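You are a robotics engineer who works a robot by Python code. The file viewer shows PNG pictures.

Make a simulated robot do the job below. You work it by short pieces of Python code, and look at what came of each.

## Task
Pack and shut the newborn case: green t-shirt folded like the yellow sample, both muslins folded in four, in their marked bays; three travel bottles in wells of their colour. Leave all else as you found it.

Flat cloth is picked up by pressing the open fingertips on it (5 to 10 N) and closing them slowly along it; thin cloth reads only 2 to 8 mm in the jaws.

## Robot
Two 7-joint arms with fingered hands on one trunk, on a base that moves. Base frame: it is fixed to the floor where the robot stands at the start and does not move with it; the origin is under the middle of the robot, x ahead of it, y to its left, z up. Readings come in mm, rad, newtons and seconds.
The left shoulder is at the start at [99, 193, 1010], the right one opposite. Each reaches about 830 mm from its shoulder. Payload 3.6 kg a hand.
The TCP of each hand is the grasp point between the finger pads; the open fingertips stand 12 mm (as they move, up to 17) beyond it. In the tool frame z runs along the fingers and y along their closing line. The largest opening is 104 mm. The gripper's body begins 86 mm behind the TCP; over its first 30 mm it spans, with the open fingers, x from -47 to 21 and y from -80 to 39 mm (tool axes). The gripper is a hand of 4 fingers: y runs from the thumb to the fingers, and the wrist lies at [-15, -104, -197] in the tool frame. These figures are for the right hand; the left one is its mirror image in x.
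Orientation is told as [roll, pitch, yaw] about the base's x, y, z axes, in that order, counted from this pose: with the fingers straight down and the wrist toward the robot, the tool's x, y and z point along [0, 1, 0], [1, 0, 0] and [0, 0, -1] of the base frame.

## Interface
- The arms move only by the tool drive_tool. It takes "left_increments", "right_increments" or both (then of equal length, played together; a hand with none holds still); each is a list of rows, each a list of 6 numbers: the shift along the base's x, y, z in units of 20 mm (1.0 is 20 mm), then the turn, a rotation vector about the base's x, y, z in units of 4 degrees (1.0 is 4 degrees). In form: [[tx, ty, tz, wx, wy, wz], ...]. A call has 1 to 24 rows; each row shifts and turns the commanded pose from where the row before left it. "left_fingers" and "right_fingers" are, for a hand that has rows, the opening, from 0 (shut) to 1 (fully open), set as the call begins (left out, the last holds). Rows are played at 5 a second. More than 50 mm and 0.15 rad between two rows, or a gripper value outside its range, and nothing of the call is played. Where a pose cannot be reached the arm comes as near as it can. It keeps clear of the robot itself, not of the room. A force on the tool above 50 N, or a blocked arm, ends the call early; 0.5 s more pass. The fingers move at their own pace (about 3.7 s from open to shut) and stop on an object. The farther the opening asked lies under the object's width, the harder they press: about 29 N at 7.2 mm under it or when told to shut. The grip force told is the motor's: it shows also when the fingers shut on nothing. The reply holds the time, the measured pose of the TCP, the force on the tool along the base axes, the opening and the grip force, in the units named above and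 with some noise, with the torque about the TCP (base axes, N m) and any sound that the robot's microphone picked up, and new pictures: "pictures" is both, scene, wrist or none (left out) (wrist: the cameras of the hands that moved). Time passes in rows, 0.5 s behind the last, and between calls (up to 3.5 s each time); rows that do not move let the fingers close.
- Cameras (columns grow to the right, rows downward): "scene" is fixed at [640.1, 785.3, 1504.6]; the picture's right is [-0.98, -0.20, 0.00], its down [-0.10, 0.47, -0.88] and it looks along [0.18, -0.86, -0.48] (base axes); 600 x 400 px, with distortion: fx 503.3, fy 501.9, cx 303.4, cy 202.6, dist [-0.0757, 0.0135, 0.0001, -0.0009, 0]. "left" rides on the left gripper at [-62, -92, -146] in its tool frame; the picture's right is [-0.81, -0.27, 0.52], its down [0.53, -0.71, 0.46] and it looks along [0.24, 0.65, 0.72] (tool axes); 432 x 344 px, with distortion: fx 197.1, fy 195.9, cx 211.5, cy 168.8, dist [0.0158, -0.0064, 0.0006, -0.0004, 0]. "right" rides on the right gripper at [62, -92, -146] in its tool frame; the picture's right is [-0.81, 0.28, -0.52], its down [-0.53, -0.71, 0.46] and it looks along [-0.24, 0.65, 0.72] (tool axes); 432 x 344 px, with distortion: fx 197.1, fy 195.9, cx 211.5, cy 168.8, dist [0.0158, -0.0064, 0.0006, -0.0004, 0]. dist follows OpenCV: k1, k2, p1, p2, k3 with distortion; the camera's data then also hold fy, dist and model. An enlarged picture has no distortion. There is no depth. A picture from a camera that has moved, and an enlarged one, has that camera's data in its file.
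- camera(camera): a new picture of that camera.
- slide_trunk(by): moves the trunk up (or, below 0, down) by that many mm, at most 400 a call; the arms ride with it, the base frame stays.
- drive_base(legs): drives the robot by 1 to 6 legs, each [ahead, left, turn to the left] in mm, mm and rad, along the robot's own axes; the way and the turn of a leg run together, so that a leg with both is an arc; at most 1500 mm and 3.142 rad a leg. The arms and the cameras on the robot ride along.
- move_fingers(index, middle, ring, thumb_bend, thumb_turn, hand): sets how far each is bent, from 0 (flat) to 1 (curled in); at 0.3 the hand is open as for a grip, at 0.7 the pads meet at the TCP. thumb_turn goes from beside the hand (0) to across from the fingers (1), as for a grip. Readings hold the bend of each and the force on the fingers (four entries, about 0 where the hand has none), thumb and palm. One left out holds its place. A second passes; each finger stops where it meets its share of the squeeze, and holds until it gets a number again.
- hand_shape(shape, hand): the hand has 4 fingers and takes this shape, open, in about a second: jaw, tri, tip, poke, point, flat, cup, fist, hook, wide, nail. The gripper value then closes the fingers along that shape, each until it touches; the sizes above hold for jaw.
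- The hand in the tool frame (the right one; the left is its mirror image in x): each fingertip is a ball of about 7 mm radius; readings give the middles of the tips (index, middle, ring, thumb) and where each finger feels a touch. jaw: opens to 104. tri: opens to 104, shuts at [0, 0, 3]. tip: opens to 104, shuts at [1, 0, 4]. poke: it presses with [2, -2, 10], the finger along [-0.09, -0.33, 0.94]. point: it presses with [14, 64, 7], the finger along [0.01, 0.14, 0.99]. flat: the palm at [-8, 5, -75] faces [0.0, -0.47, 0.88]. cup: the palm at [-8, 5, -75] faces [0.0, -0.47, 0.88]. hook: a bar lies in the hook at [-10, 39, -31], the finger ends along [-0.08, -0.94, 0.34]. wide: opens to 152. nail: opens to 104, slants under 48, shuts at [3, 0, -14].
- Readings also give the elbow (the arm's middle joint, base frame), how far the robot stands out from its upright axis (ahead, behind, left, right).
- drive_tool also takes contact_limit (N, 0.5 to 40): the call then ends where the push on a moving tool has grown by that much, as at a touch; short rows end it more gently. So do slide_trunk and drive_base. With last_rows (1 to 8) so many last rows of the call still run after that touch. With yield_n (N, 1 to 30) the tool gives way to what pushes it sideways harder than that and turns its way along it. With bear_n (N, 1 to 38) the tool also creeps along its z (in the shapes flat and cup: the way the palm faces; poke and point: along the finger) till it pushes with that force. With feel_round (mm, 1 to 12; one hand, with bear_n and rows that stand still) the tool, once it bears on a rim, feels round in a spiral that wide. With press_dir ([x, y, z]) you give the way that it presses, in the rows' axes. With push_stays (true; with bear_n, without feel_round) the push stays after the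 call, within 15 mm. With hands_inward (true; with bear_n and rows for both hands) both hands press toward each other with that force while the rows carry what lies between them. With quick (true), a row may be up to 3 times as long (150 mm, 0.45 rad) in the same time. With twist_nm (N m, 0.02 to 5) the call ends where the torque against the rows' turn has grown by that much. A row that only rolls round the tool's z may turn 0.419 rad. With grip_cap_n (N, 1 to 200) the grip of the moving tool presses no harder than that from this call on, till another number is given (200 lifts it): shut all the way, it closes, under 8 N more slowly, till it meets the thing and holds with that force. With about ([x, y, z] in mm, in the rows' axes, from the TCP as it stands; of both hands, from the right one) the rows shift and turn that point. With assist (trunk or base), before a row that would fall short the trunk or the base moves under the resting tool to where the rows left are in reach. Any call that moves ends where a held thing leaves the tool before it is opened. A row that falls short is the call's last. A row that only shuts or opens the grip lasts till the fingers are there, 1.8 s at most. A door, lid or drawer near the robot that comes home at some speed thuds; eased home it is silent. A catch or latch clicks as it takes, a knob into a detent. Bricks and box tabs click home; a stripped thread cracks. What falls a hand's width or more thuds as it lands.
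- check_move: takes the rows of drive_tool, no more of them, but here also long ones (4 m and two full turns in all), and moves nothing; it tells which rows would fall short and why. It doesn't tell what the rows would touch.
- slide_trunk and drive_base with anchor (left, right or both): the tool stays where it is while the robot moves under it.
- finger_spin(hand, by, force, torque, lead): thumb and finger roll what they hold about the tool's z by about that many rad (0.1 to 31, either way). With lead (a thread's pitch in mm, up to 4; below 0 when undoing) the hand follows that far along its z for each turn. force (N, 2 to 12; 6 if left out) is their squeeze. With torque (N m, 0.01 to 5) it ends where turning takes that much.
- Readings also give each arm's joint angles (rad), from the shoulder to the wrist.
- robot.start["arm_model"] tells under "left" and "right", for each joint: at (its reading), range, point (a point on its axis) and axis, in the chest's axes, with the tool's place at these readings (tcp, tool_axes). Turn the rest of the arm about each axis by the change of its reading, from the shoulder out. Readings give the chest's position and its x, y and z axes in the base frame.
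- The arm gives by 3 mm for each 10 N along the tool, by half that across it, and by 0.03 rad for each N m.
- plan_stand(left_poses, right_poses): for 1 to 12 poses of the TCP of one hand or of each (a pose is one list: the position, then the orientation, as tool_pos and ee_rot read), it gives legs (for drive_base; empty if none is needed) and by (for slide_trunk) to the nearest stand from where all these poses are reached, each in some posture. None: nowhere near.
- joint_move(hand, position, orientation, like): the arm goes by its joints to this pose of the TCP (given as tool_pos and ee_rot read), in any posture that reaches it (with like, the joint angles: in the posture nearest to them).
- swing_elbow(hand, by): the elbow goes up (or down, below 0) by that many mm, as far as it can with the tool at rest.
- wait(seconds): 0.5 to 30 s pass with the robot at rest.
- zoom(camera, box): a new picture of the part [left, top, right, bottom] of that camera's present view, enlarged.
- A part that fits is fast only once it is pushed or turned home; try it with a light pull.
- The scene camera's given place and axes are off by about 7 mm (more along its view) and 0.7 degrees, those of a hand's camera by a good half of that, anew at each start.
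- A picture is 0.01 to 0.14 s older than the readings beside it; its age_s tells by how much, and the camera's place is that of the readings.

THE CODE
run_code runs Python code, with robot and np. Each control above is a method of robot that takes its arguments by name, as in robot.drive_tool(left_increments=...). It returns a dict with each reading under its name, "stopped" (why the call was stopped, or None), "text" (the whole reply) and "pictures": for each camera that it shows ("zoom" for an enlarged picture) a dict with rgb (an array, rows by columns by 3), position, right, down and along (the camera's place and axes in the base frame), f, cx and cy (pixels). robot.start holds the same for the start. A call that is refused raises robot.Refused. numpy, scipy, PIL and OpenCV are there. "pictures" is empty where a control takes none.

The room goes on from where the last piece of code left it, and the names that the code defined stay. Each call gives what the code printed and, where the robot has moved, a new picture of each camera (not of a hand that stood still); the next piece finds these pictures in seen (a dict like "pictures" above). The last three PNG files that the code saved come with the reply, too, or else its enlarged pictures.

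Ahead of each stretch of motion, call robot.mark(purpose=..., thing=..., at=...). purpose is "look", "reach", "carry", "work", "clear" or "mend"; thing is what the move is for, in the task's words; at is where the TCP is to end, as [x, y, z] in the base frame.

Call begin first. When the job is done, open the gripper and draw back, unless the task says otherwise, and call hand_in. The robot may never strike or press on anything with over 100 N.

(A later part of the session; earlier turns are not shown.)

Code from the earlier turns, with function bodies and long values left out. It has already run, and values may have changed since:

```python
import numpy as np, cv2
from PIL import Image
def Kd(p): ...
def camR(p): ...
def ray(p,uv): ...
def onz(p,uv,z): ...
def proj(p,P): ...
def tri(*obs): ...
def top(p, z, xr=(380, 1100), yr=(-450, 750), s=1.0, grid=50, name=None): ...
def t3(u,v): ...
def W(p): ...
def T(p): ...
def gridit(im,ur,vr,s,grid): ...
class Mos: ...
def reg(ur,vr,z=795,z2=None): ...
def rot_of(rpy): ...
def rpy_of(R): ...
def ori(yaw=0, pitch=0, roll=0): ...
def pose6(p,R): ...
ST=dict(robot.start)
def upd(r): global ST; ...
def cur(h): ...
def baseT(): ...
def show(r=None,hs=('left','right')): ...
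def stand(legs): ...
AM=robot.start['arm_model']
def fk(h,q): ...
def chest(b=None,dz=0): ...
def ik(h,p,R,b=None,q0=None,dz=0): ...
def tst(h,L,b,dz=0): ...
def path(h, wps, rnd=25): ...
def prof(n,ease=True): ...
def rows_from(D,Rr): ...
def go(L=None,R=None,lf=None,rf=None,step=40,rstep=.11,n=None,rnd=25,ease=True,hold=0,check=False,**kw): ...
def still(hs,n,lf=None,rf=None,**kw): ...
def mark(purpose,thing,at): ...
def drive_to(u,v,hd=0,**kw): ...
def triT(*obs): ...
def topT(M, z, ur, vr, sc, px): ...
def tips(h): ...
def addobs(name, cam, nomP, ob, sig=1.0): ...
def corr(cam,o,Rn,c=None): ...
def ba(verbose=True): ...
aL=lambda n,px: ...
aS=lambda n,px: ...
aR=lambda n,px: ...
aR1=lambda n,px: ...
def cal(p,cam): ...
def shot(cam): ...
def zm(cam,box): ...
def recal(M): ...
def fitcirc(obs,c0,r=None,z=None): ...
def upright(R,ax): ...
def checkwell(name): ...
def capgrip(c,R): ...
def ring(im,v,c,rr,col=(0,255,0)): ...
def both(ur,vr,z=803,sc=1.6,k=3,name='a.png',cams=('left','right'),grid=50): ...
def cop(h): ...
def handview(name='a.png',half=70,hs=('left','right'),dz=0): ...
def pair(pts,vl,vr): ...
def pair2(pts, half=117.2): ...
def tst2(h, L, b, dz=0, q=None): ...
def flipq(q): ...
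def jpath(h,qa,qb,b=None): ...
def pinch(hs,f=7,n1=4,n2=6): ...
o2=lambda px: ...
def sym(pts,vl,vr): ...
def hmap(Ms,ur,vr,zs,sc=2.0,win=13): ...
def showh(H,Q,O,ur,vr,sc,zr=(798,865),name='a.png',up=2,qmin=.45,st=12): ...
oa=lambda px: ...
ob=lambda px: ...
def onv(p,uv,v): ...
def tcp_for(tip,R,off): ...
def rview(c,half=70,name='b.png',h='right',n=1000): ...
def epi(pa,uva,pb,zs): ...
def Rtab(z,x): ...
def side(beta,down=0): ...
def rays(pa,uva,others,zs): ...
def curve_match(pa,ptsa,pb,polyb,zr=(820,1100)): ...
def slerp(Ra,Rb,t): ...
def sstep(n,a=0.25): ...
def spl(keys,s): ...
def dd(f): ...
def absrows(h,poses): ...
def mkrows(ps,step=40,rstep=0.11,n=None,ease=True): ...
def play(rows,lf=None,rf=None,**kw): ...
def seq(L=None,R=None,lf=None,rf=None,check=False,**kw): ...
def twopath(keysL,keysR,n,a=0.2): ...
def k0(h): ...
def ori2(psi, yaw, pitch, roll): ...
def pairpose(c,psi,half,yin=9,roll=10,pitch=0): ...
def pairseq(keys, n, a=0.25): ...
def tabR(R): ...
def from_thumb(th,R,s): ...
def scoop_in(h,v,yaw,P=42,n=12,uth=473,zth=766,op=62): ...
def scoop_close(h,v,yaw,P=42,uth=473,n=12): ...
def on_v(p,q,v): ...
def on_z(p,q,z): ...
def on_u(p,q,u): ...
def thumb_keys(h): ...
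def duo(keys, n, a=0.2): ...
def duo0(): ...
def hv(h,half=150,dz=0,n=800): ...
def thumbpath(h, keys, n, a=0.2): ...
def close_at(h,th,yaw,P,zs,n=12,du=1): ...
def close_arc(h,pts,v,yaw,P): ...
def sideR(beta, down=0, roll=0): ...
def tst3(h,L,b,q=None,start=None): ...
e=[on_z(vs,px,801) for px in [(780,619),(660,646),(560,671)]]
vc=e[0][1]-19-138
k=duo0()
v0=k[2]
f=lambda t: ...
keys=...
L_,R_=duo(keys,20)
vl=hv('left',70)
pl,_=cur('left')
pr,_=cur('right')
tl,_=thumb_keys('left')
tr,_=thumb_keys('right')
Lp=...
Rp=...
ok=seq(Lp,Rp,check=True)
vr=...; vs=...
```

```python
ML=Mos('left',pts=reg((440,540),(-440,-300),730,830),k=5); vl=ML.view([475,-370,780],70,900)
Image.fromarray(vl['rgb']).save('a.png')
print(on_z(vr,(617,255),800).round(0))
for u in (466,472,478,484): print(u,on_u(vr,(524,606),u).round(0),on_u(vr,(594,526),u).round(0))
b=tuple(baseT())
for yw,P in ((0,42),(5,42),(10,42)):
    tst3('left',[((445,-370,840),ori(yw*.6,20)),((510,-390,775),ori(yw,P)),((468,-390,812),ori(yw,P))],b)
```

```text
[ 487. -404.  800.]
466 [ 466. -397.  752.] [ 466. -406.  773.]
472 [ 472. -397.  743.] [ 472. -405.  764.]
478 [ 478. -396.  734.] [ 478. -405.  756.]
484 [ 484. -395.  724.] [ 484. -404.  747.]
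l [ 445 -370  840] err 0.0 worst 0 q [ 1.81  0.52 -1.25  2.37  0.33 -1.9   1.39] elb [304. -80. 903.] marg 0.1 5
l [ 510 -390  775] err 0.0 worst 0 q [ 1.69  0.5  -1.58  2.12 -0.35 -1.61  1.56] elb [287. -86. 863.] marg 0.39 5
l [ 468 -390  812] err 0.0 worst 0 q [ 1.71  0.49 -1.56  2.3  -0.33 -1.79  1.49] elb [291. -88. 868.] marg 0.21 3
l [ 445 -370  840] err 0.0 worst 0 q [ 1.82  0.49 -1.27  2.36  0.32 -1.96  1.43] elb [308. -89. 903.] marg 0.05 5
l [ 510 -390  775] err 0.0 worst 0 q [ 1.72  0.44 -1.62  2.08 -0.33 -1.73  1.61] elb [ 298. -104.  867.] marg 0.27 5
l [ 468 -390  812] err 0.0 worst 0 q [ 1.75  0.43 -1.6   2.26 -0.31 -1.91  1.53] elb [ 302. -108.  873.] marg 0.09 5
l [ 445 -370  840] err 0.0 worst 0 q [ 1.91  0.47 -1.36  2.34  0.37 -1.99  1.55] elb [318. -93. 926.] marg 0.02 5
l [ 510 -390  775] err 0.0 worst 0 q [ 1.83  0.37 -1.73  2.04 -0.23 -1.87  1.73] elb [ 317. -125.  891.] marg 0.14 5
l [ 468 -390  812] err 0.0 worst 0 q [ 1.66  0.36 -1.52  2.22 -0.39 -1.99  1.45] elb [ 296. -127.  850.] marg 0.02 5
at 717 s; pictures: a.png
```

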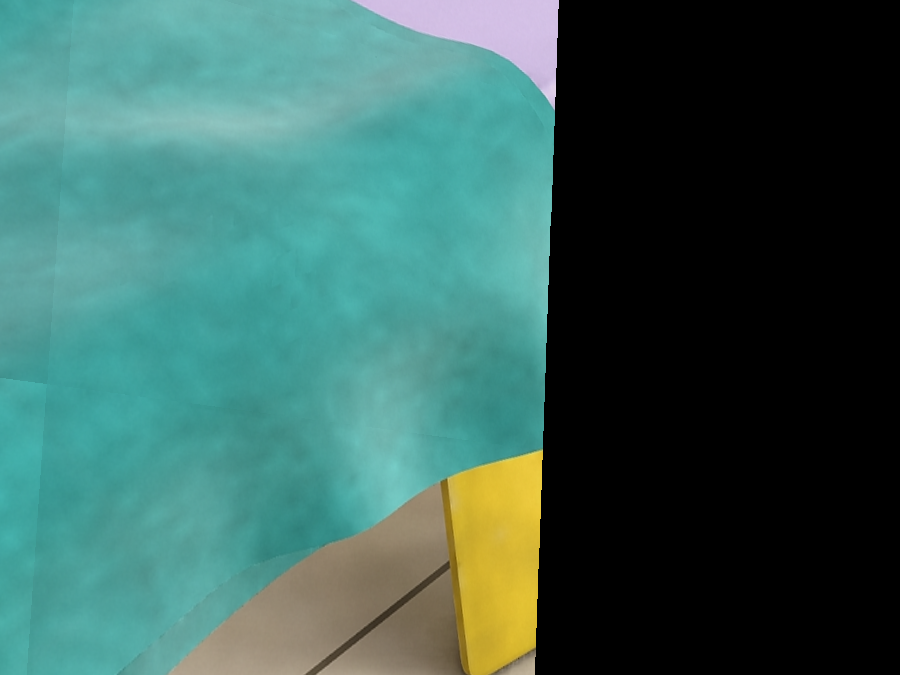

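```python
curve_match(vl,[(540,451),(445,480),(380,525),(330,544)],vr,[(524,606),(440,602),(380,575),(300,522),(200,497),(120,480),(68,456)],(720,800))
Lp=thumbpath('left',[[.35,414,-300,836,-2,24,38],[.58,424,-378,785,2,40,47],[.78,444,-386,744,3,49,49.3],[1,484,-384,740,3,50,49.3]],18)
pr,Rr=cur('right'); Rs=sideR(65,22)
R_=[(pr+(np.array([510,-640,1030])-pr)*t,slerp(Rr,Rs,t)) for t in sstep(18,.2)]
ok=seq(Lp,R_,check=True)
print(np.round([p for p,_ in Lp]).tolist()); print(np.round([p for p,_ in R_]).tolist())
```

```text
(540, 451) [ 465.7 -381.8  752.3] 0.5
(445, 480) [ 472.9 -366.6  751.7] 1.0
(380, 525) [ 483.9 -362.   735.8] 0.5
(330, 544) [ 469.  -337.5  763. ] 0.5
left 18 max step 29.2 max rot 0.097
right 18 max step 17.3 max rot 0.089
every row is in reach
[[451.0, -162.0, 877.0], [449.0, -178.0, 877.0], [448.0, -200.0, 875.0], [446.0, -228.0, 870.0], [446.0, -256.0, 865.0], [447.0, -282.0, 859.0], [448.0, -307.0, 852.0], [451.0, -335.0, 843.0], [454.0, -360.0, 831.0], [458.0, -376.0, 820.0], [461.0, -380.0, 807.0], [466.0, -383.0, 793.0], [473.0, -384.0, 784.0], [482.0, -384.0, 782.0], [493.0, -384.0, 780.0], [502.0, -384.0, 780.0], [510.0, -383.0, 780.0], [514.0, -382.0, 780.0]]
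[[451.0, -441.0, 884.0], [453.0, -448.0, 889.0], [456.0, -458.0, 896.0], [460.0, -471.0, 906.0], [464.0, -484.0, 916.0], [468.0, -498.0, 926.0], [472.0, -512.0, 936.0], [476.0, -525.0, 946.0], [480.0, -539.0, 956.0], [484.0, -552.0, 965.0], [488.0, -566.0, 975.0], [492.0, -579.0, 985.0], [496.0, -593.0, 995.0], [500.0, -606.0, 1005.0], [504.0, -619.0, 1015.0], [507.0, -630.0, 1022.0], [509.0, -636.0, 1027.0], [510.0, -640.0, 1030.0]]
at 717 s; pictures: scene
```

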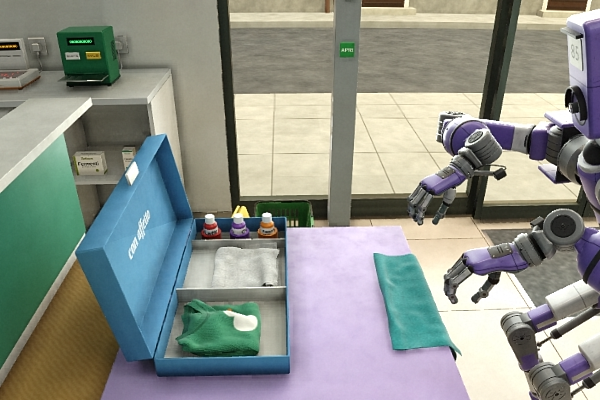

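```python
Lp=thumbpath('left',[[.35,414,-300,836,-2,24,40],[.58,422,-378,785,2,40,51],[.78,442,-386,743,3,49,53.3],[1,482,-384,738,3,50,53.3]],18)
ok=seq(Lp,R_,check=True)
if ok:
    mark('reach','teal muslin, open corners',Lp[-1][0])
    r=seq(Lp,R_,lf=92,rf=46)
    print(tips('left').round(1))
    MS=Mos('scene',pts=reg((430,600),(-440,-340),720,840),k=6); vs=MS.view([490,-385,785],85,900)
    Image.fromarray(np.hstack([hv('left',85,-8,900)['rgb'],vs['rgb']])).save('a.png')
```

```text
left 18 max step 29.0 max rot 0.097
right 18 max step 17.3 max rot 0.089
every row is in reach
left p [ 515.2 -381.4  780.5] yaw/pitch/roll [ 3.  50.1  0.2] F [-0.1 -0.2 -0.3] open 93.9 grip 0.1 ff [0.1, 0.0, 0.1, 0.1, 0.0, 0.0] elb [284. -91. 856.]
right p [ 511.3 -639.7 1029.8] yaw/pitch/roll [-25.1   0.   68.1] F [ 1.7  1.5 -0.2] open 44.5 grip 0.0 ff [0.1, 0.1, 0.0, 0.1, 0.0, 0.0] elb [  95. -906. 1010.]
t 721.2 base [-5.750e+01 -4.087e+02  2.000e-01]
  > left joints allow a turn about the tool's z of: [2.094, -1.92]
  > right joints allow a turn about the tool's z of: [2.618, -0.349]
[[ 553.2 -385.1  818.9]
 [ 551.9 -369.   818.3]
 [ 548.9 -352.9  821.4]
 [ 481.8 -383.2  737.4]]
at 721 s; pictures: scene, right, left, a.png
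```

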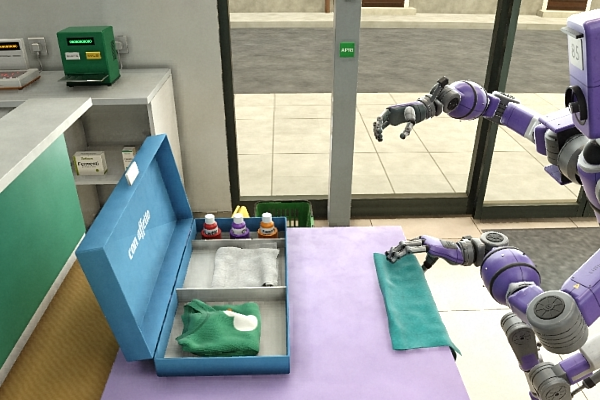

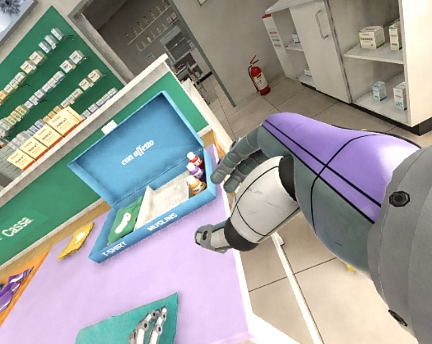

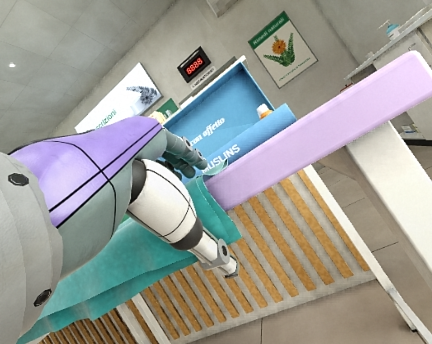

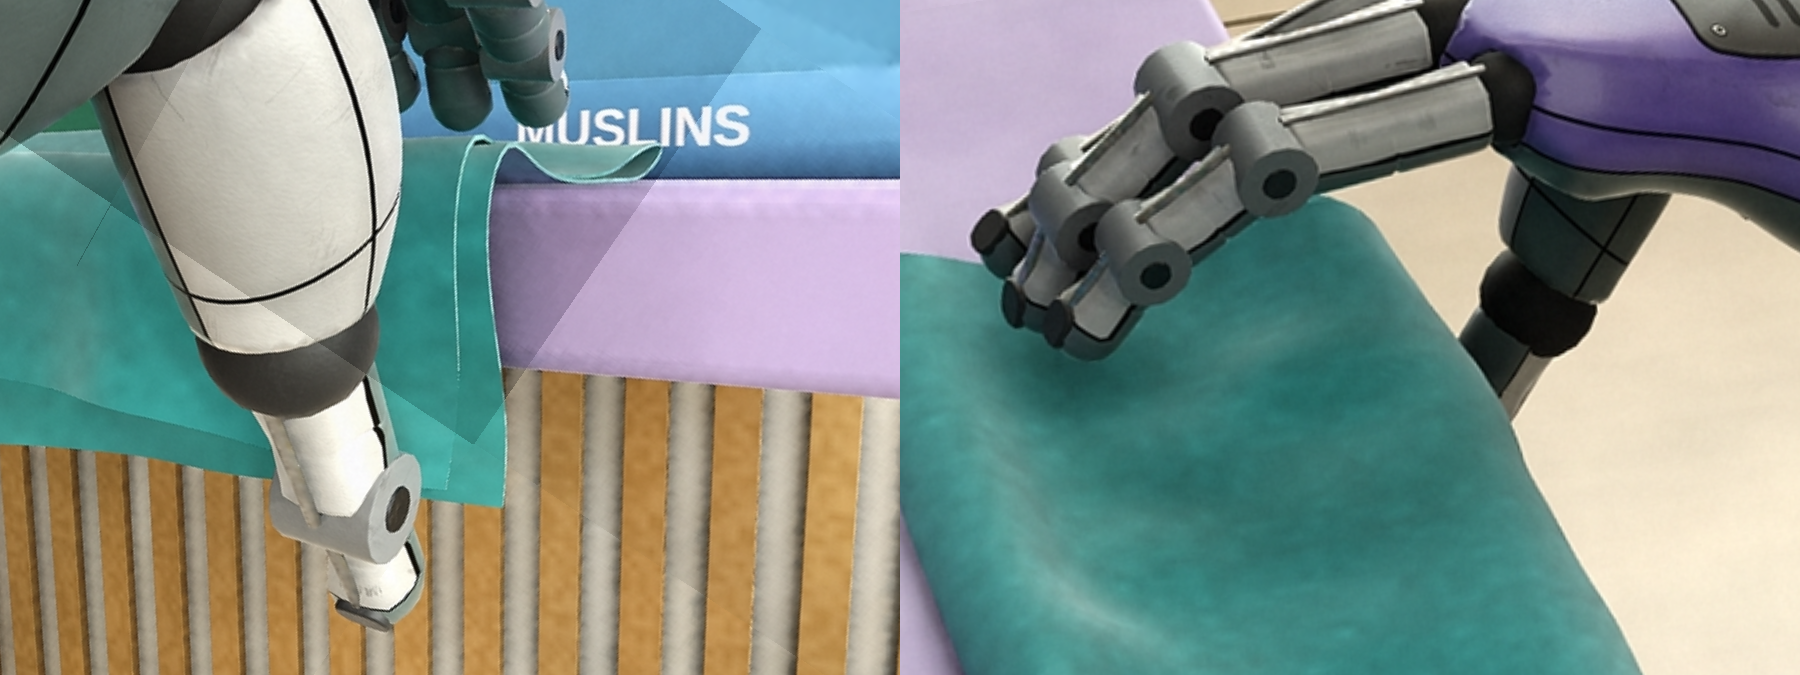

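```python
import time, inspect
print(cur('left'), cur('right'), baseT())
```

```text
(array([ 515.16607423, -381.36172587,  780.5       ]), array([[-0.29962553,  0.61272011,  0.73129926],
       [ 0.95405494,  0.19088008,  0.23096312],
       [ 0.00192529,  0.76690212, -0.64176119]])) (array([ 511.33306779, -639.72001984, 1029.8       ]), array([[ 0.06963466,  0.98237999,  0.17343752],
       [ 0.36602305, -0.18689451,  0.91164553],
       [ 0.92799684,  0.        , -0.37258806]])) [-5.75194840e+01 -4.08654608e+02  1.95832217e-01]
at 721 s; pictures: none, as the robot has not moved
```

```python
print(tips('left'))
v=hv('left',110,-10,800)
S=Mos('scene',pts=reg((380,700),(-480,-250),790,700),k=5)
w=S.view([490,-384,775],120,800)
Image.fromarray(np.hstack([v['rgb'],w['rgb']])).save('a.png')
pts=[(483,742),(482,746),(480,750),(477,753),(474,756),(470,759),(466,762),(461,767),(457,772),(453,778),(451,784),(450,790),(450,795),(451,799),(453,801),(455,802),(456,803),(456,803),(456,803),(456,803)]
LL=close_arc('left',pts,-384,3,50)
for p,R in LL: print(np.round(p))
seq(LL,check=True)
```

```text
[[ 553.18566969 -385.06188694  818.91209666]
 [ 551.86900372 -369.0085954   818.265396  ]
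 [ 548.86194206 -352.85483321  821.37402063]
 [ 481.77481713 -383.20775968  737.42011945]]
[ 515. -382.  784.]
[ 512. -382.  786.]
[ 508. -383.  788.]
[ 504. -383.  789.]
[ 499. -383.  790.]
[ 493. -383.  791.]
[ 487. -383.  792.]
[ 481. -383.  795.]
[ 475. -383.  798.]
[ 469. -383.  801.]
[ 465. -383.  805.]
[ 463. -383.  809.]
[ 461. -383.  812.]
[ 460. -384.  814.]
[ 460. -384.  814.]
[ 461. -384.  813.]
[ 460. -384.  812.]
[ 459. -384.  810.]
[ 459. -384.  810.]
[ 459. -384.  810.]
left 20 max step 7.3 max rot 0.003
every row is in reach
at 721 s; pictures: scene, a.png
```

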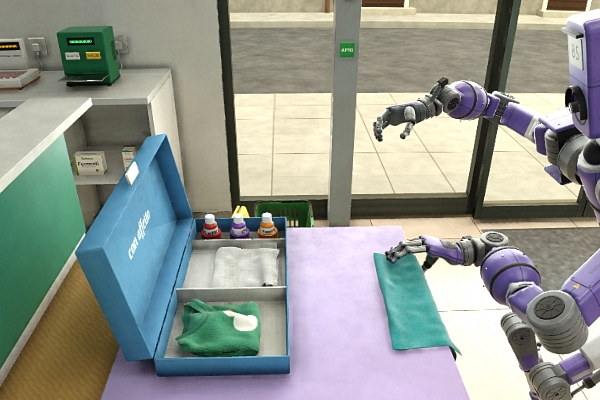

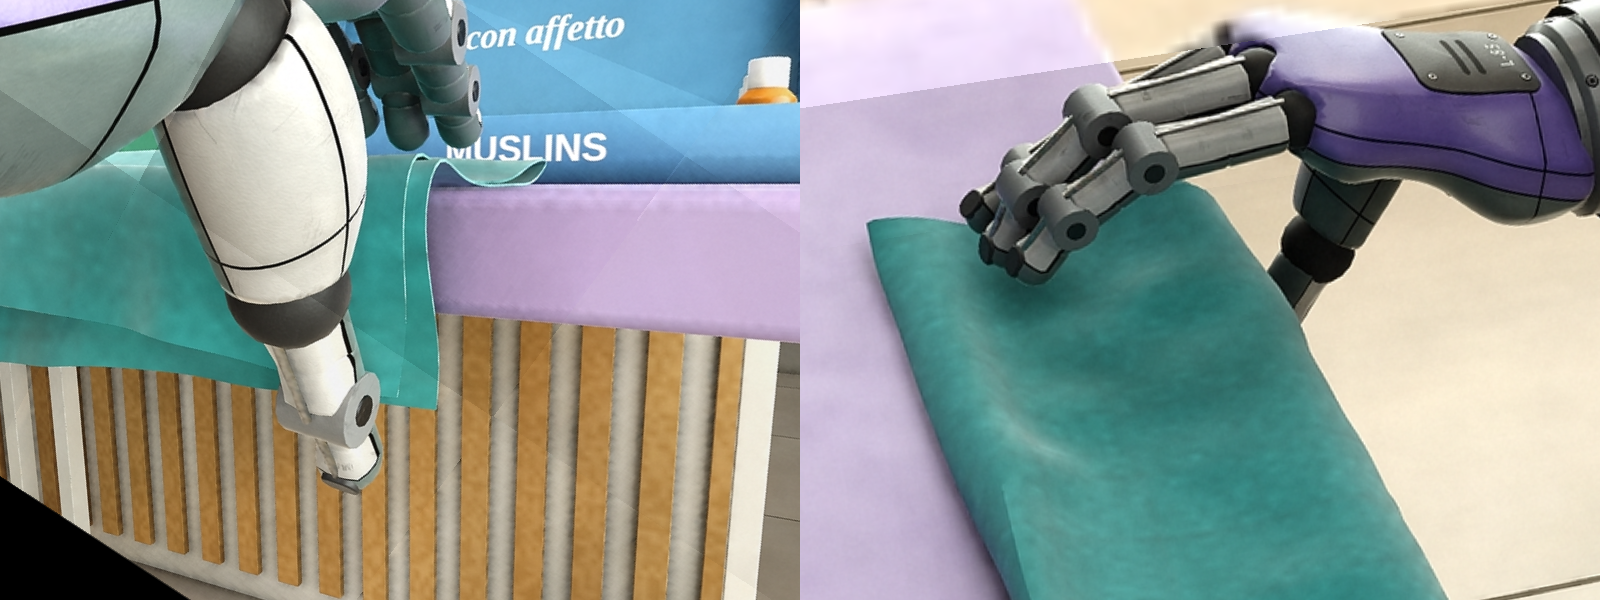

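```python
mark('reach','teal muslin',LL[-1][0])
r=seq(LL,lf=0)
print(tips('left'))
v=hv('left',80,0,800)
S=Mos('scene',pts=reg((380,700),(-480,-250),790,700),k=5)
w=S.view([490,-384,795],120,800)
Image.fromarray(np.hstack([v['rgb'],w['rgb']])).save('a.png')
```

```text
left p [ 458.1 -384.7  809.7] yaw/pitch/roll [ 2.9 50.   0.2] F [ 0.1 -0.3 -0.5] open 0.0 grip 28.9 ff [0.1, 0.0, 0.0, 0.0, 0.0, 0.0] elb [257. -96. 816.]
t 725.2 base [-5.750e+01 -4.087e+02  2.000e-01]
  > left joints allow a turn about the tool's z of: [5.934, -1.571]
[[ 461.97875753 -390.36276486  807.59064535]
 [ 458.26531408 -372.33007714  805.89284932]
 [ 456.58690084 -358.30560574  809.31587881]
 [ 456.0415218  -385.05826581  802.42039181]]
at 726 s; pictures: scene, left, a.png
```

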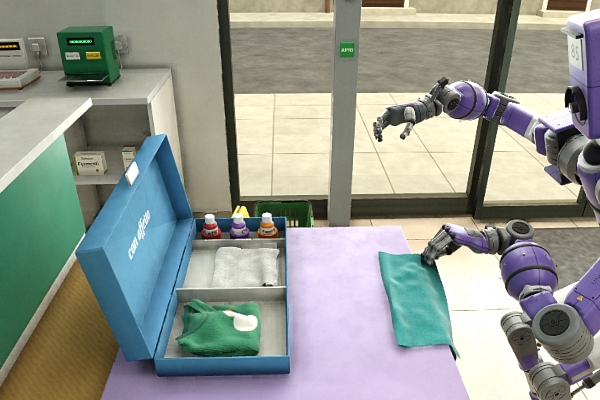

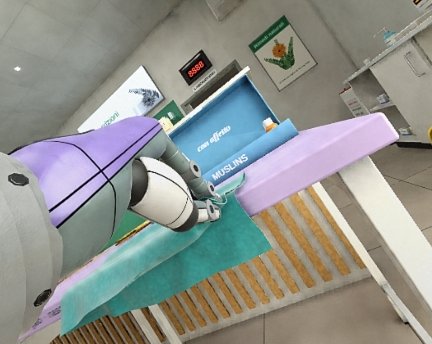

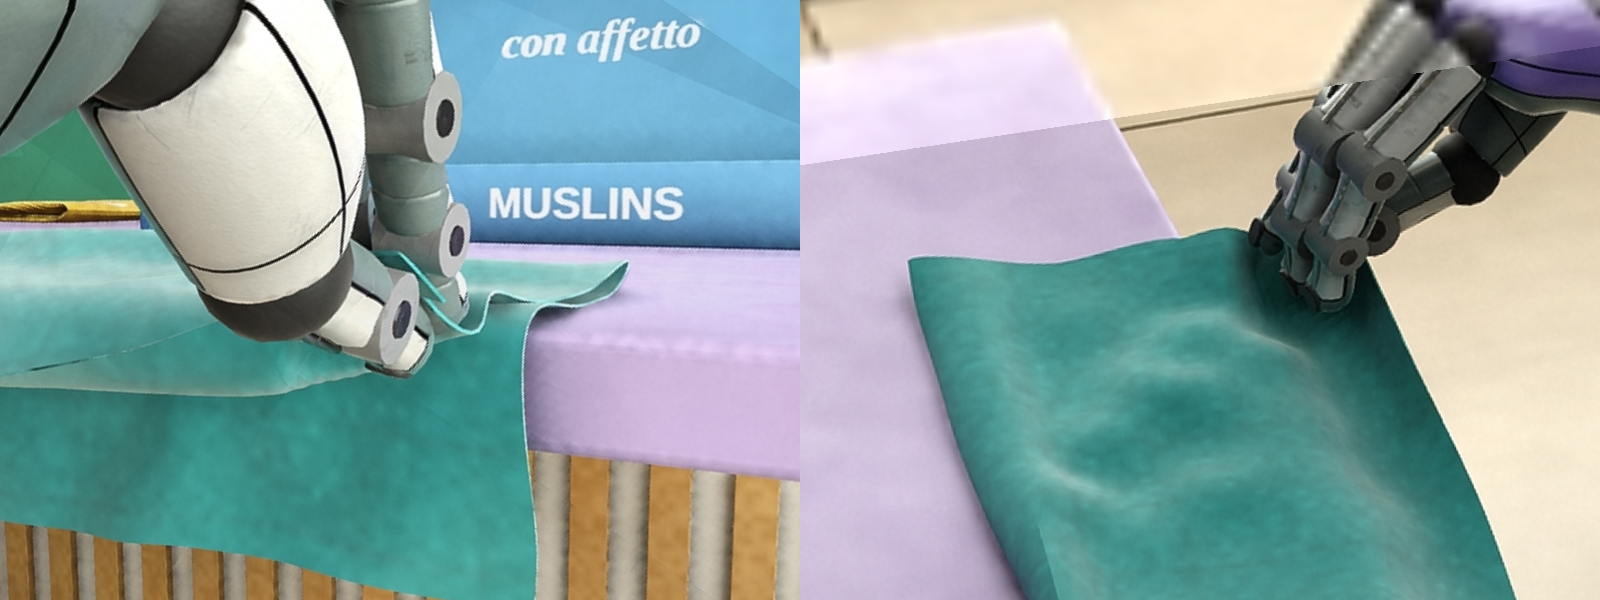

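```python
ML=Mos('left',pts=reg((430,620),(-440,-60),720,830),k=4)
MR=Mos('right',pts=reg((430,620),(-440,-60),720,830),k=4)
MS=Mos('scene',pts=reg((400,650),(-460,-50),720,830),k=5)
vL=ML.view([470,-385,775],100,900); vR=MR.view([490,-380,785],120,900); vS=MS.view([510,-250,790],220,900)
Image.fromarray(np.hstack([vL['rgb'],vR['rgb']])).save('a.png')
vL2=ML.view([475,-250,780],200,900)
Image.fromarray(np.hstack([vS['rgb'],vL2['rgb']])).save('b.png')
Image.fromarray(MS.top(805,(420,660),(-460,-50),2.5,20)).save('c.png')
```

```text
at 726 s; pictures: a.png, b.png, c.png
```

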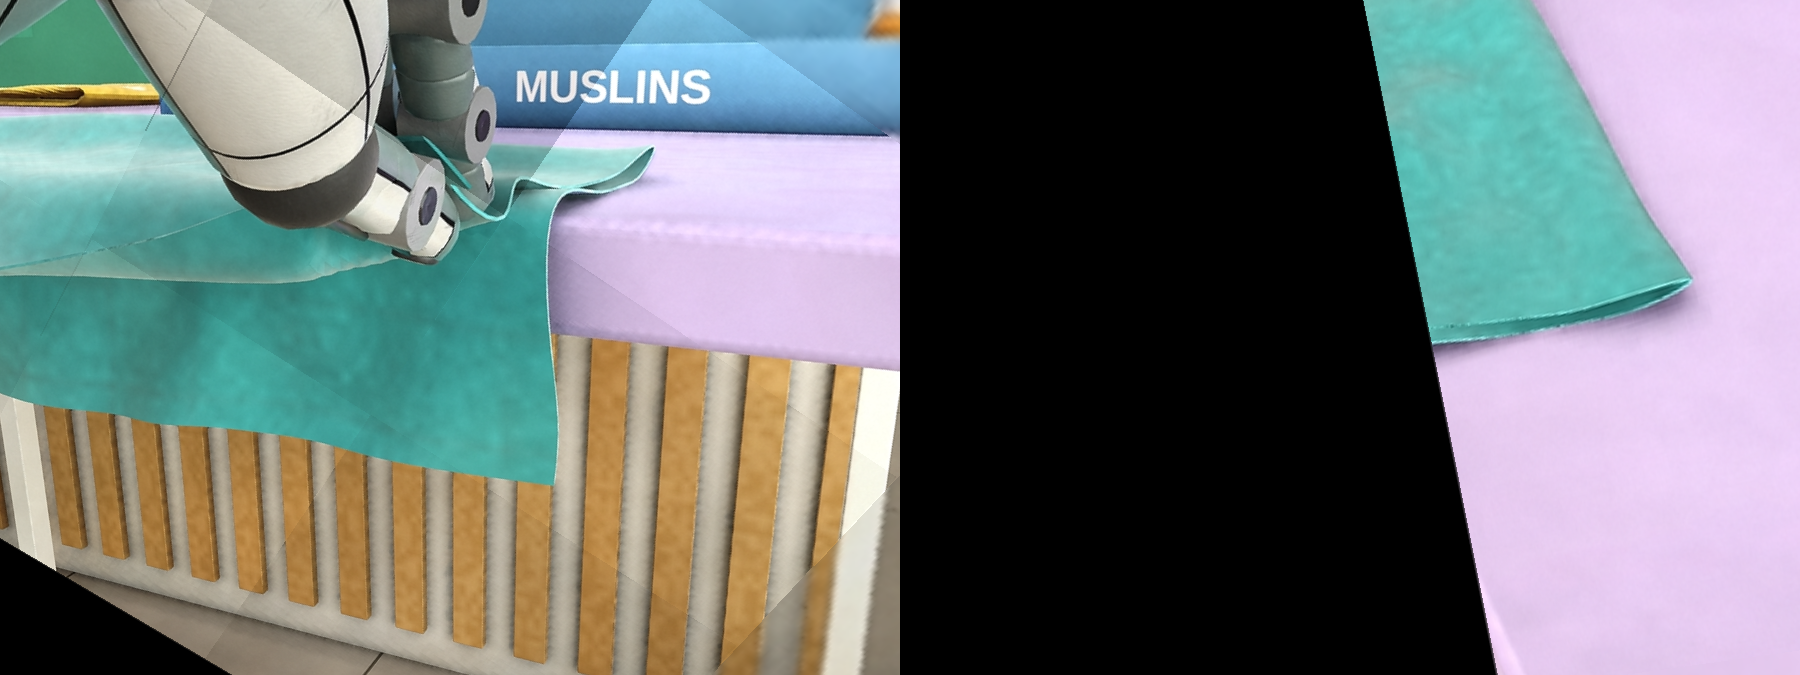

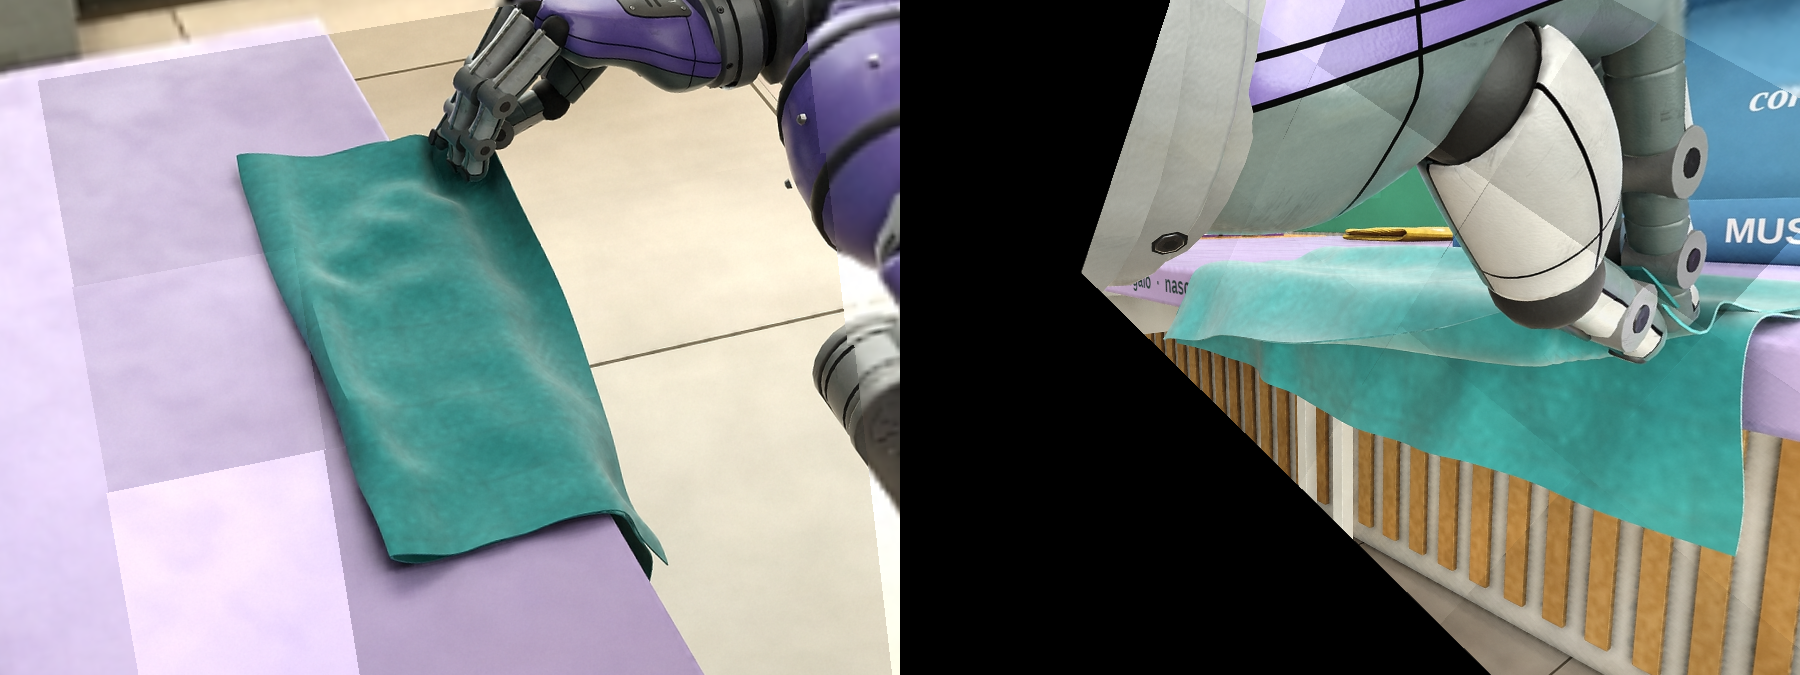

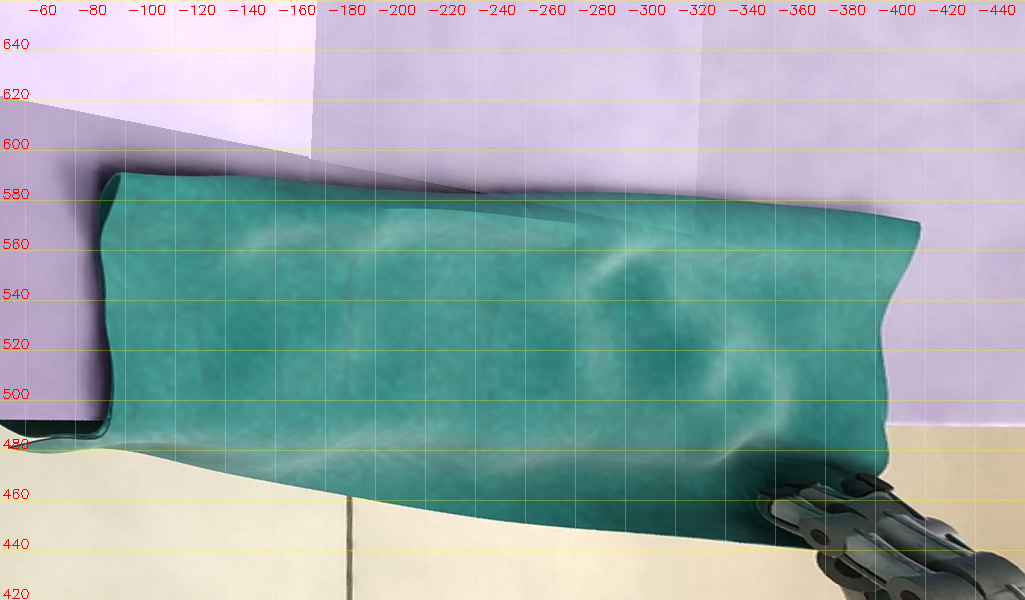

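```python
print('bottom corner', on_u(vL,(553,485),482), on_v(vL,(553,485),-403), 'edge', on_v(vL,(549,240),-403), on_u(vL,(549,240),484))
print('hem', on_u(vL,(300,438),482), on_u(vL,(50,405),482))
print('fold tip', triT((vL,(653,148)),(vR,(1691-900,281))))
print('left end', on_v(vS,(667,565),-92), on_v(vS,(651,580),-92))
b=baseT()
for dz in (0,-100,-200):
  for bb in (b,b+[-60,0,0],b+[-60,-100,0]):
    for yaw,P in ((3,60),(3,70),(3,80),(-20,70),(-20,80)):
        R=ori(yaw,P); out=[]
        for th,s in (([505,-384,722],54),([455,-384,790],7.5)):
            q,e,el,m=ik('left',from_thumb(th,R,s),R,bb,None,dz); out.append((e,m.min().round(2),int(m.argmin()),el.tolist()))
        print(dz,bb.round()[:2],yaw,P,out)
print(np.array(AM['left']['range']), ST['left_joint angles'])
```

```text
bottom corner [ 482.         -406.42877827  737.78227858] [ 494.54578568 -403.          731.66391639] edge [ 484.15120011 -403.          795.76802098] [ 484.         -403.04353004  795.7958985 ]
hem [ 482.         -337.28801283  738.89703109] [ 482.         -250.64534154  735.92515568]
fold tip (array([ 571.9, -410. ,  809.1]), [0.9, 0.9])
left end [461.87850872 -92.         763.89070969] [469.32578238 -92.         756.9168997 ]
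0 [ -58. -409.] 3 60 [(0.0, np.float64(0.46), 5, [259.0, -96.0, 818.0]), (0.0, np.float64(0.27), 5, [248.0, -91.0, 809.0])]
0 [ -58. -409.] 3 70 [(0.0, np.float64(0.4), 5, [259.0, -102.0, 814.0]), (0.0, np.float64(0.26), 5, [247.0, -94.0, 806.0])]
0 [ -58. -409.] 3 80 [(0.0, np.float64(0.31), 5, [261.0, -112.0, 811.0]), (0.0, np.float64(0.22), 5, [250.0, -101.0, 805.0])]
0 [ -58. -409.] -20 70 [(0.0, np.float64(0.6), 3, [250.0, -40.0, 852.0]), (0.0, np.float64(0.34), 3, [229.0, -18.0, 851.0])]
0 [ -58. -409.] -20 80 [(0.0, np.float64(0.62), 5, [259.0, -54.0, 850.0]), (0.0, np.float64(0.48), 3, [241.0, -33.0, 848.0])]
0 [-118. -409.] 3 60 [(0.0, np.float64(0.61), 5, [215.0, -109.0, 829.0]), (0.0, np.float64(0.41), 5, [202.0, -93.0, 823.0])]
0 [-118. -409.] 3 70 [(0.0, np.float64(0.53), 5, [215.0, -115.0, 825.0]), (0.0, np.float64(0.39), 5, [202.0, -98.0, 820.0])]
0 [-118. -409.] 3 80 [(0.0, np.float64(0.43), 5, [217.0, -127.0, 822.0]), (0.0, np.float64(0.33), 5, [205.0, -107.0, 818.0])]
0 [-118. -409.] -20 70 [(0.0, np.float64(0.81), 3, [209.0, -58.0, 860.0]), (0.0, np.float64(0.51), 3, [185.0, -28.0, 859.0])]
0 [-118. -409.] -20 80 [(0.0, np.float64(0.66), 6, [217.0, -74.0, 858.0]), (0.0, np.float64(0.65), 3, [197.0, -45.0, 857.0])]
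0 [-118. -509.] 3 60 [(0.0, np.float64(0.65), 3, [180.0, -129.0, 852.0]), (0.0, np.float64(0.34), 3, [158.0, -105.0, 855.0])]
0 [-118. -509.] 3 70 [(0.0, np.float64(0.62), 5, [183.0, -136.0, 847.0]), (0.0, np.float64(0.45), 3, [161.0, -112.0, 849.0])]
0 [-118. -509.] 3 80 [(0.0, np.float64(0.49), 5, [189.0, -149.0, 842.0]), (0.0, np.float64(0.4), 5, [169.0, -124.0, 844.0])]
0 [-118. -509.] -20 70 [(0.0, np.float64(0.59), 6, [173.0, -96.0, 889.0]), (0.0, np.float64(0.48), 3, [134.0, -63.0, 896.0])]
0 [-118. -509.] -20 80 [(0.0, np.float64(0.46), 6, [185.0, -111.0, 883.0]), (0.0, np.float64(0.61), 3, [153.0, -80.0, 889.0])]
-100 [ -58. -409.] 3 60 [(0.0, np.float64(0.38), 3, [282.0, -92.0, 750.0]), (0.0, np.float64(0.13), 3, [281.0, -102.0, 742.0])]
-100 [ -58. -409.] 3 70 [(0.0, np.float64(0.39), 5, [278.0, -91.0, 744.0]), (0.0, np.float64(0.19), 3, [274.0, -96.0, 736.0])]
-100 [ -58. -409.] 3 80 [(0.0, np.float64(0.36), 5, [276.0, -93.0, 741.0]), (0.0, np.float64(0.26), 5, [270.0, -92.0, 733.0])]
-100 [ -58. -409.] -20 70 [(0.0, np.float64(0.36), 3, [249.0, -20.0, 776.0]), (0.0, np.float64(0.1), 3, [234.0, -5.0, 775.0])]
-100 [ -58. -409.] -20 80 [(0.0, np.float64(0.43), 3, [254.0, -25.0, 776.0]), (0.0, np.float64(0.2), 3, [238.0, -11.0, 772.0])]
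-100 [-118. -409.] 3 60 [(0.0, np.float64(0.56), 5, [233.0, -100.0, 762.0]), (0.0, np.float64(0.3), 3, [228.0, -95.0, 757.0])]
-100 [-118. -409.] 3 70 [(0.0, np.float64(0.54), 5, [229.0, -99.0, 757.0]), (0.0, np.float64(0.36), 3, [223.0, -92.0, 752.0])]
-100 [-118. -409.] 3 80 [(0.0, np.float64(0.48), 5, [229.0, -103.0, 754.0]), (0.0, np.float64(0.37), 5, [221.0, -92.0, 749.0])]
-100 [-118. -409.] -20 70 [(0.0, np.float64(0.57), 3, [206.0, -35.0, 783.0]), (0.0, np.float64(0.29), 3, [187.0, -13.0, 784.0])]
-100 [-118. -409.] -20 80 [(0.0, np.float64(0.64), 3, [212.0, -41.0, 785.0]), (0.0, np.float64(0.39), 3, [193.0, -20.0, 782.0])]
-100 [-118. -509.] 3 60 [(0.0, np.float64(0.45), 3, [189.0, -115.0, 784.0]), (0.0, np.float64(0.15), 3, [173.0, -98.0, 786.0])]
-100 [-118. -509.] 3 70 [(0.0, np.float64(0.48), 3, [186.0, -116.0, 777.0]), (0.0, np.float64(0.21), 3, [169.0, -99.0, 779.0])]
-100 [-118. -509.] 3 80 [(0.0, np.float64(0.56), 3, [188.0, -121.0, 773.0]), (0.0, np.float64(0.31), 3, [170.0, -103.0, 774.0])]
-100 [-118. -509.] -20 70 [(0.0, np.float64(0.52), 3, [153.0, -70.0, 809.0]), (0.0, np.float64(0.25), 3, [117.0, -44.0, 821.0])]
-100 [-118. -509.] -20 80 [(0.0, np.float64(0.6), 3, [163.0, -77.0, 811.0]), (0.0, np.float64(0.34), 3, [130.0, -53.0, 816.0])]
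-200 [ -58. -409.] 3 60 [(0.0, np.float64(0.28), 3, [310.0, -103.0, 693.0]), (0.0, np.float64(0.04), 5, [320.0, -127.0, 696.0])]
-200 [ -58. -409.] 3 70 [(0.0, np.float64(0.28), 3, [303.0, -96.0, 684.0]), (0.0, np.float64(0.07), 3, [310.0, -114.0, 684.0])]
-200 [ -58. -409.] 3 80 [(0.0, np.float64(0.32), 3, [298.0, -92.0, 677.0]), (0.0, np.float64(0.12), 3, [300.0, -102.0, 674.0])]
-200 [ -58. -409.] -20 70 [(0.0, np.float64(0.21), 3, [264.0, -17.0, 708.0]), (15.1, np.float64(0.02), 3, [254.0, -21.0, 682.0])]
-200 [ -58. -409.] -20 80 [(0.0, np.float64(0.25), 3, [259.0, -16.0, 700.0]), (0.0, np.float64(0.02), 3, [252.0, -9.0, 699.0])]
-200 [-118. -409.] 3 60 [(0.0, np.float64(0.49), 3, [255.0, -104.0, 704.0]), (0.0, np.float64(0.23), 3, [258.0, -110.0, 705.0])]
-200 [-118. -409.] 3 70 [(0.0, np.float64(0.48), 3, [249.0, -99.0, 696.0]), (0.0, np.float64(0.25), 3, [250.0, -101.0, 695.0])]
-200 [-118. -409.] 3 80 [(0.0, np.float64(0.52), 5, [245.0, -96.0, 689.0]), (0.0, np.float64(0.3), 3, [244.0, -94.0, 688.0])]
-200 [-118. -409.] -20 70 [(0.0, np.float64(0.43), 3, [217.0, -30.0, 714.0]), (0.0, np.float64(0.17), 3, [205.0, -13.0, 719.0])]
-200 [-118. -409.] -20 80 [(0.0, np.float64(0.47), 3, [213.0, -29.0, 707.0]), (0.0, np.float64(0.23), 3, [201.0, -14.0, 707.0])]
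-200 [-118. -509.] 3 60 [(0.0, np.float64(0.35), 3, [206.0, -114.0, 720.0]), (0.0, np.float64(0.07), 3, [200.0, -105.0, 724.0])]
-200 [-118. -509.] 3 70 [(0.0, np.float64(0.35), 3, [199.0, -110.0, 711.0]), (0.0, np.float64(0.09), 3, [190.0, -99.0, 714.0])]
-200 [-118. -509.] 3 80 [(0.0, np.float64(0.38), 3, [195.0, -110.0, 704.0]), (0.0, np.float64(0.15), 3, [184.0, -97.0, 705.0])]
-200 [-118. -509.] -20 70 [(0.0, np.float64(0.39), 3, [153.0, -62.0, 732.0]), (0.0, np.float64(0.13), 3, [120.0, -37.0, 750.0])]
-200 [-118. -509.] -20 80 [(0.0, np.float64(0.42), 3, [152.0, -62.0, 729.0]), (0.0, np.float64(0.18), 3, [123.0, -42.0, 738.0])]
[[-1.15192  2.96706]
 [-0.40143  2.56563]
 [-2.56563  2.56563]
 [ 0.03491  2.51327]
 [-2.86234  2.86234]
 [-2.00713  2.00713]
 [-3.00197  3.00197]] [1.492, 0.468, -1.501, 2.283, -0.665, -1.773, 1.372]
at 726 s; pictures: none, as the robot has not moved
```

```python
b=baseT()
for yaw,P in ((0,90),(0,100),(-10,90),(-10,100),(-10,110),(-20,100),(-20,110),(-20,120),(-30,120)):
    R=ori(yaw,P); out=[]
    for th,s in (([450,-384,735],50),([505,-384,722],57),([495,-384,760],45),([450,-384,795],7.5)):
        q,e,el,m=ik('left',from_thumb(th,R,s),R,b,None,0); out.append((e,float(m.min().round(2)),int(m.argmin())))
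    print(yaw,P,out,el)
```

```text
0 90 [(0.0, 0.16, 5), (0.0, 0.24, 5), (0.0, 0.25, 5), (0.0, 0.18, 5)] [ 253. -101.  808.]
0 100 [(0.0, 0.06, 5), (0.0, 0.11, 5), (0.0, 0.13, 5), (0.0, 0.09, 5)] [ 261. -117.  808.]
-10 90 [(0.0, 0.28, 5), (0.0, 0.34, 5), (0.0, 0.37, 5), (0.0, 0.3, 5)] [252. -74. 824.]
-10 100 [(0.0, 0.14, 5), (0.0, 0.19, 5), (0.0, 0.22, 5), (0.0, 0.17, 5)] [261. -95. 821.]
-10 110 [(0.0, 0.02, 5), (0.0, 0.03, 5), (0.0, 0.06, 5), (0.0, 0.04, 5)] [ 269. -119.  817.]
-20 100 [(0.0, 0.2, 5), (0.0, 0.25, 5), (0.0, 0.28, 5), (0.0, 0.24, 5)] [264. -76. 837.]
-20 110 [(0.0, 0.03, 5), (0.0, 0.06, 5), (0.0, 0.1, 5), (0.0, 0.08, 5)] [ 273. -105.  829.]
-20 120 [(0.0, 0.02, 5), (0.0, 0.02, 5), (0.0, 0.02, 5), (0.0, 0.02, 5)] [ 262. -126.  805.]
-30 120 [(0.0, 0.02, 5), (0.0, 0.02, 5), (0.0, 0.02, 5), (0.0, 0.02, 5)] [ 268. -120.  816.]
at 726 s; pictures: none, as the robot has not moved
```

```python
keys=[[0.2,452,-385,790,1,58,18],[0.42,447,-385,765,-3,72,30],[0.62,450,-385,738,-7,85,42],[0.8,466,-386,720,-10,93,52],[1,494,-388,717,-10,96,57]]
LL=thumbpath('left',keys,20,0.15)
for p,R in LL[::2]:
    print(np.round(p))
if seq(LL,check=True):
    mark('mend','teal muslin',LL[-1][0])
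    r=seq(LL,lf=100)
    print(tips('left'))
    ML=Mos('left',pts=reg((430,560),(-440,-300),700,830),k=4)
    MS=Mos('scene',pts=reg((400,650),(-460,-50),700,830),k=5)
    vL=ML.view([480,-385,760],90,900); vS=MS.view([500,-330,780],150,900)
    Image.fromarray(np.hstack([vL['rgb'],vS['rgb']])).save('a.png')
```

```text
[ 458. -385.  810.]
[ 459. -385.  809.]
[ 459. -385.  806.]
[ 456. -385.  800.]
[ 453. -385.  793.]
[ 452. -385.  784.]
[ 452. -385.  777.]
[ 460. -385.  772.]
[ 471. -386.  773.]
[ 483. -386.  773.]
left 20 max step 6.6 max rot 0.072
every row is in reach
left p [ 485.3 -386.7  773. ] yaw/pitch/roll [172.3  84.4 177.5] F [-0.  -0.4 -0.6] open 96.1 grip 0.0 ff [0.0, 0.0, 0.0, 0.0, 0.0, 0.0] elb [243. -99. 800.]
t 729.8 base [-5.750e+01 -4.087e+02  2.000e-01]
  > left joints allow a turn about the tool's z of: [4.363, -1.571]
[[ 481.99366458 -392.50144886  829.82454708]
 [ 485.34472372 -376.74936705  830.74775961]
 [ 484.79679738 -358.77050113  830.76028852]
 [ 492.06689602 -387.31080242  715.48523976]]
at 730 s; pictures: scene, left, a.png
```

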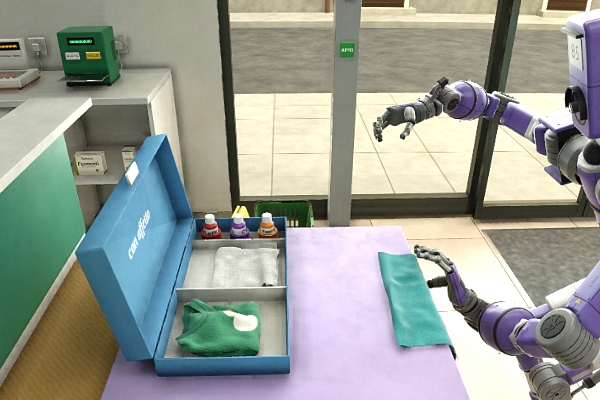

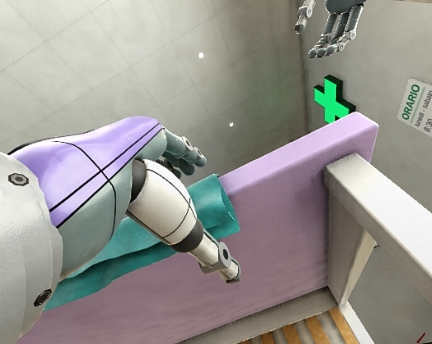

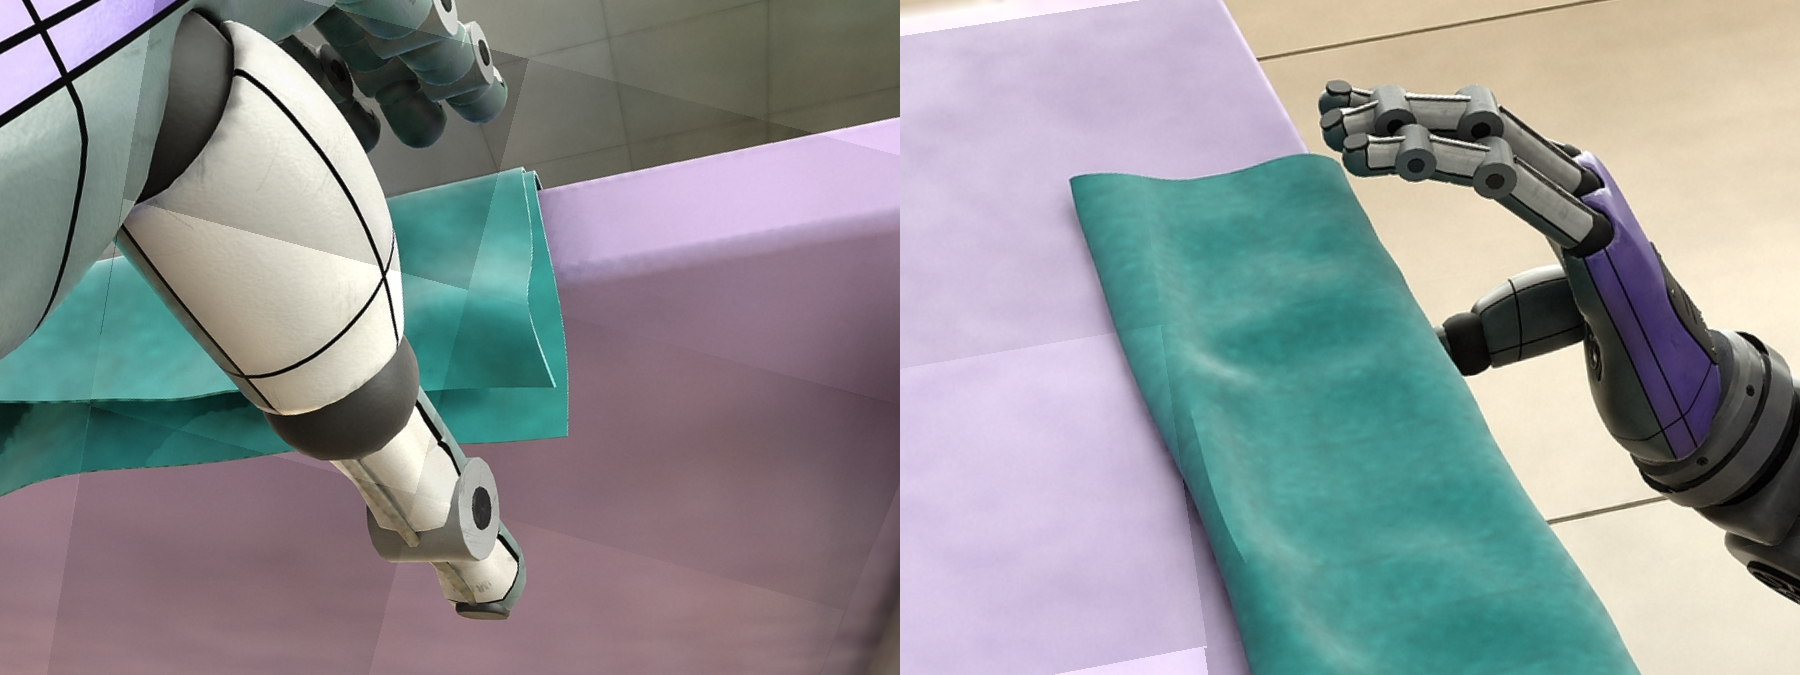

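```python
for nm,q in (('bot',(568,435)),('top',(555,387)),('topmid',(529,300)),('edge top',(523,170)),('edge bot',(540,190)),('slab low',(557,272))):
    print(nm,[on_v(vL,q,v).round(0).tolist() for v in (-400,-403,-406,-409)])
p,R=cur('left'); A=tabR(R)
def on_plane(view,q,p0,n):
    o=T(np.array(view['position'],float)); d=T(np.array(view['along'])+np.array(view['right'])*(q[0]-view['cx'])/view['f']+np.array(view['down'])*(q[1]-view['cy'])/view['f'])
    return o+d*((p0-o)@n)/(d@n)
print('cam',T(np.array(vL['position'])))
for nm,q,off in (('knuckle',(481,508),-9),('ball',(343,388),0),('tip',(487,572),0)):
    X=on_plane(vL,q,p+off*A[:,0],A[:,0]); print(nm,X.round(0),(A.T@(X-p)).round(0))
```

```text
bot [[530.0, -400.0, 760.0], [509.0, -403.0, 750.0], [487.0, -406.0, 739.0], [465.0, -409.0, 728.0]]
top [[515.0, -400.0, 765.0], [495.0, -403.0, 754.0], [475.0, -406.0, 743.0], [455.0, -409.0, 731.0]]
topmid [[488.0, -400.0, 772.0], [471.0, -403.0, 759.0], [454.0, -406.0, 747.0], [437.0, -409.0, 735.0]]
edge top [[490.0, -400.0, 811.0], [473.0, -403.0, 795.0], [456.0, -406.0, 778.0], [439.0, -409.0, 761.0]]
edge bot [[515.0, -400.0, 826.0], [495.0, -403.0, 808.0], [475.0, -406.0, 790.0], [455.0, -409.0, 771.0]]
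slab low [[535.0, -400.0, 813.0], [513.0, -403.0, 797.0], [491.0, -406.0, 780.0], [468.0, -409.0, 763.0]]
cam [ 339.88560146 -426.38891935  664.98401842]
knuckle [ 471. -393.  719.] [ -9. -52. -18.]
ball [ 444. -379.  730.] [  0. -39. -46.]
tip [ 494. -388.  716.] [  0. -57.   3.]
at 730 s; pictures: none, as the robot has not moved
```

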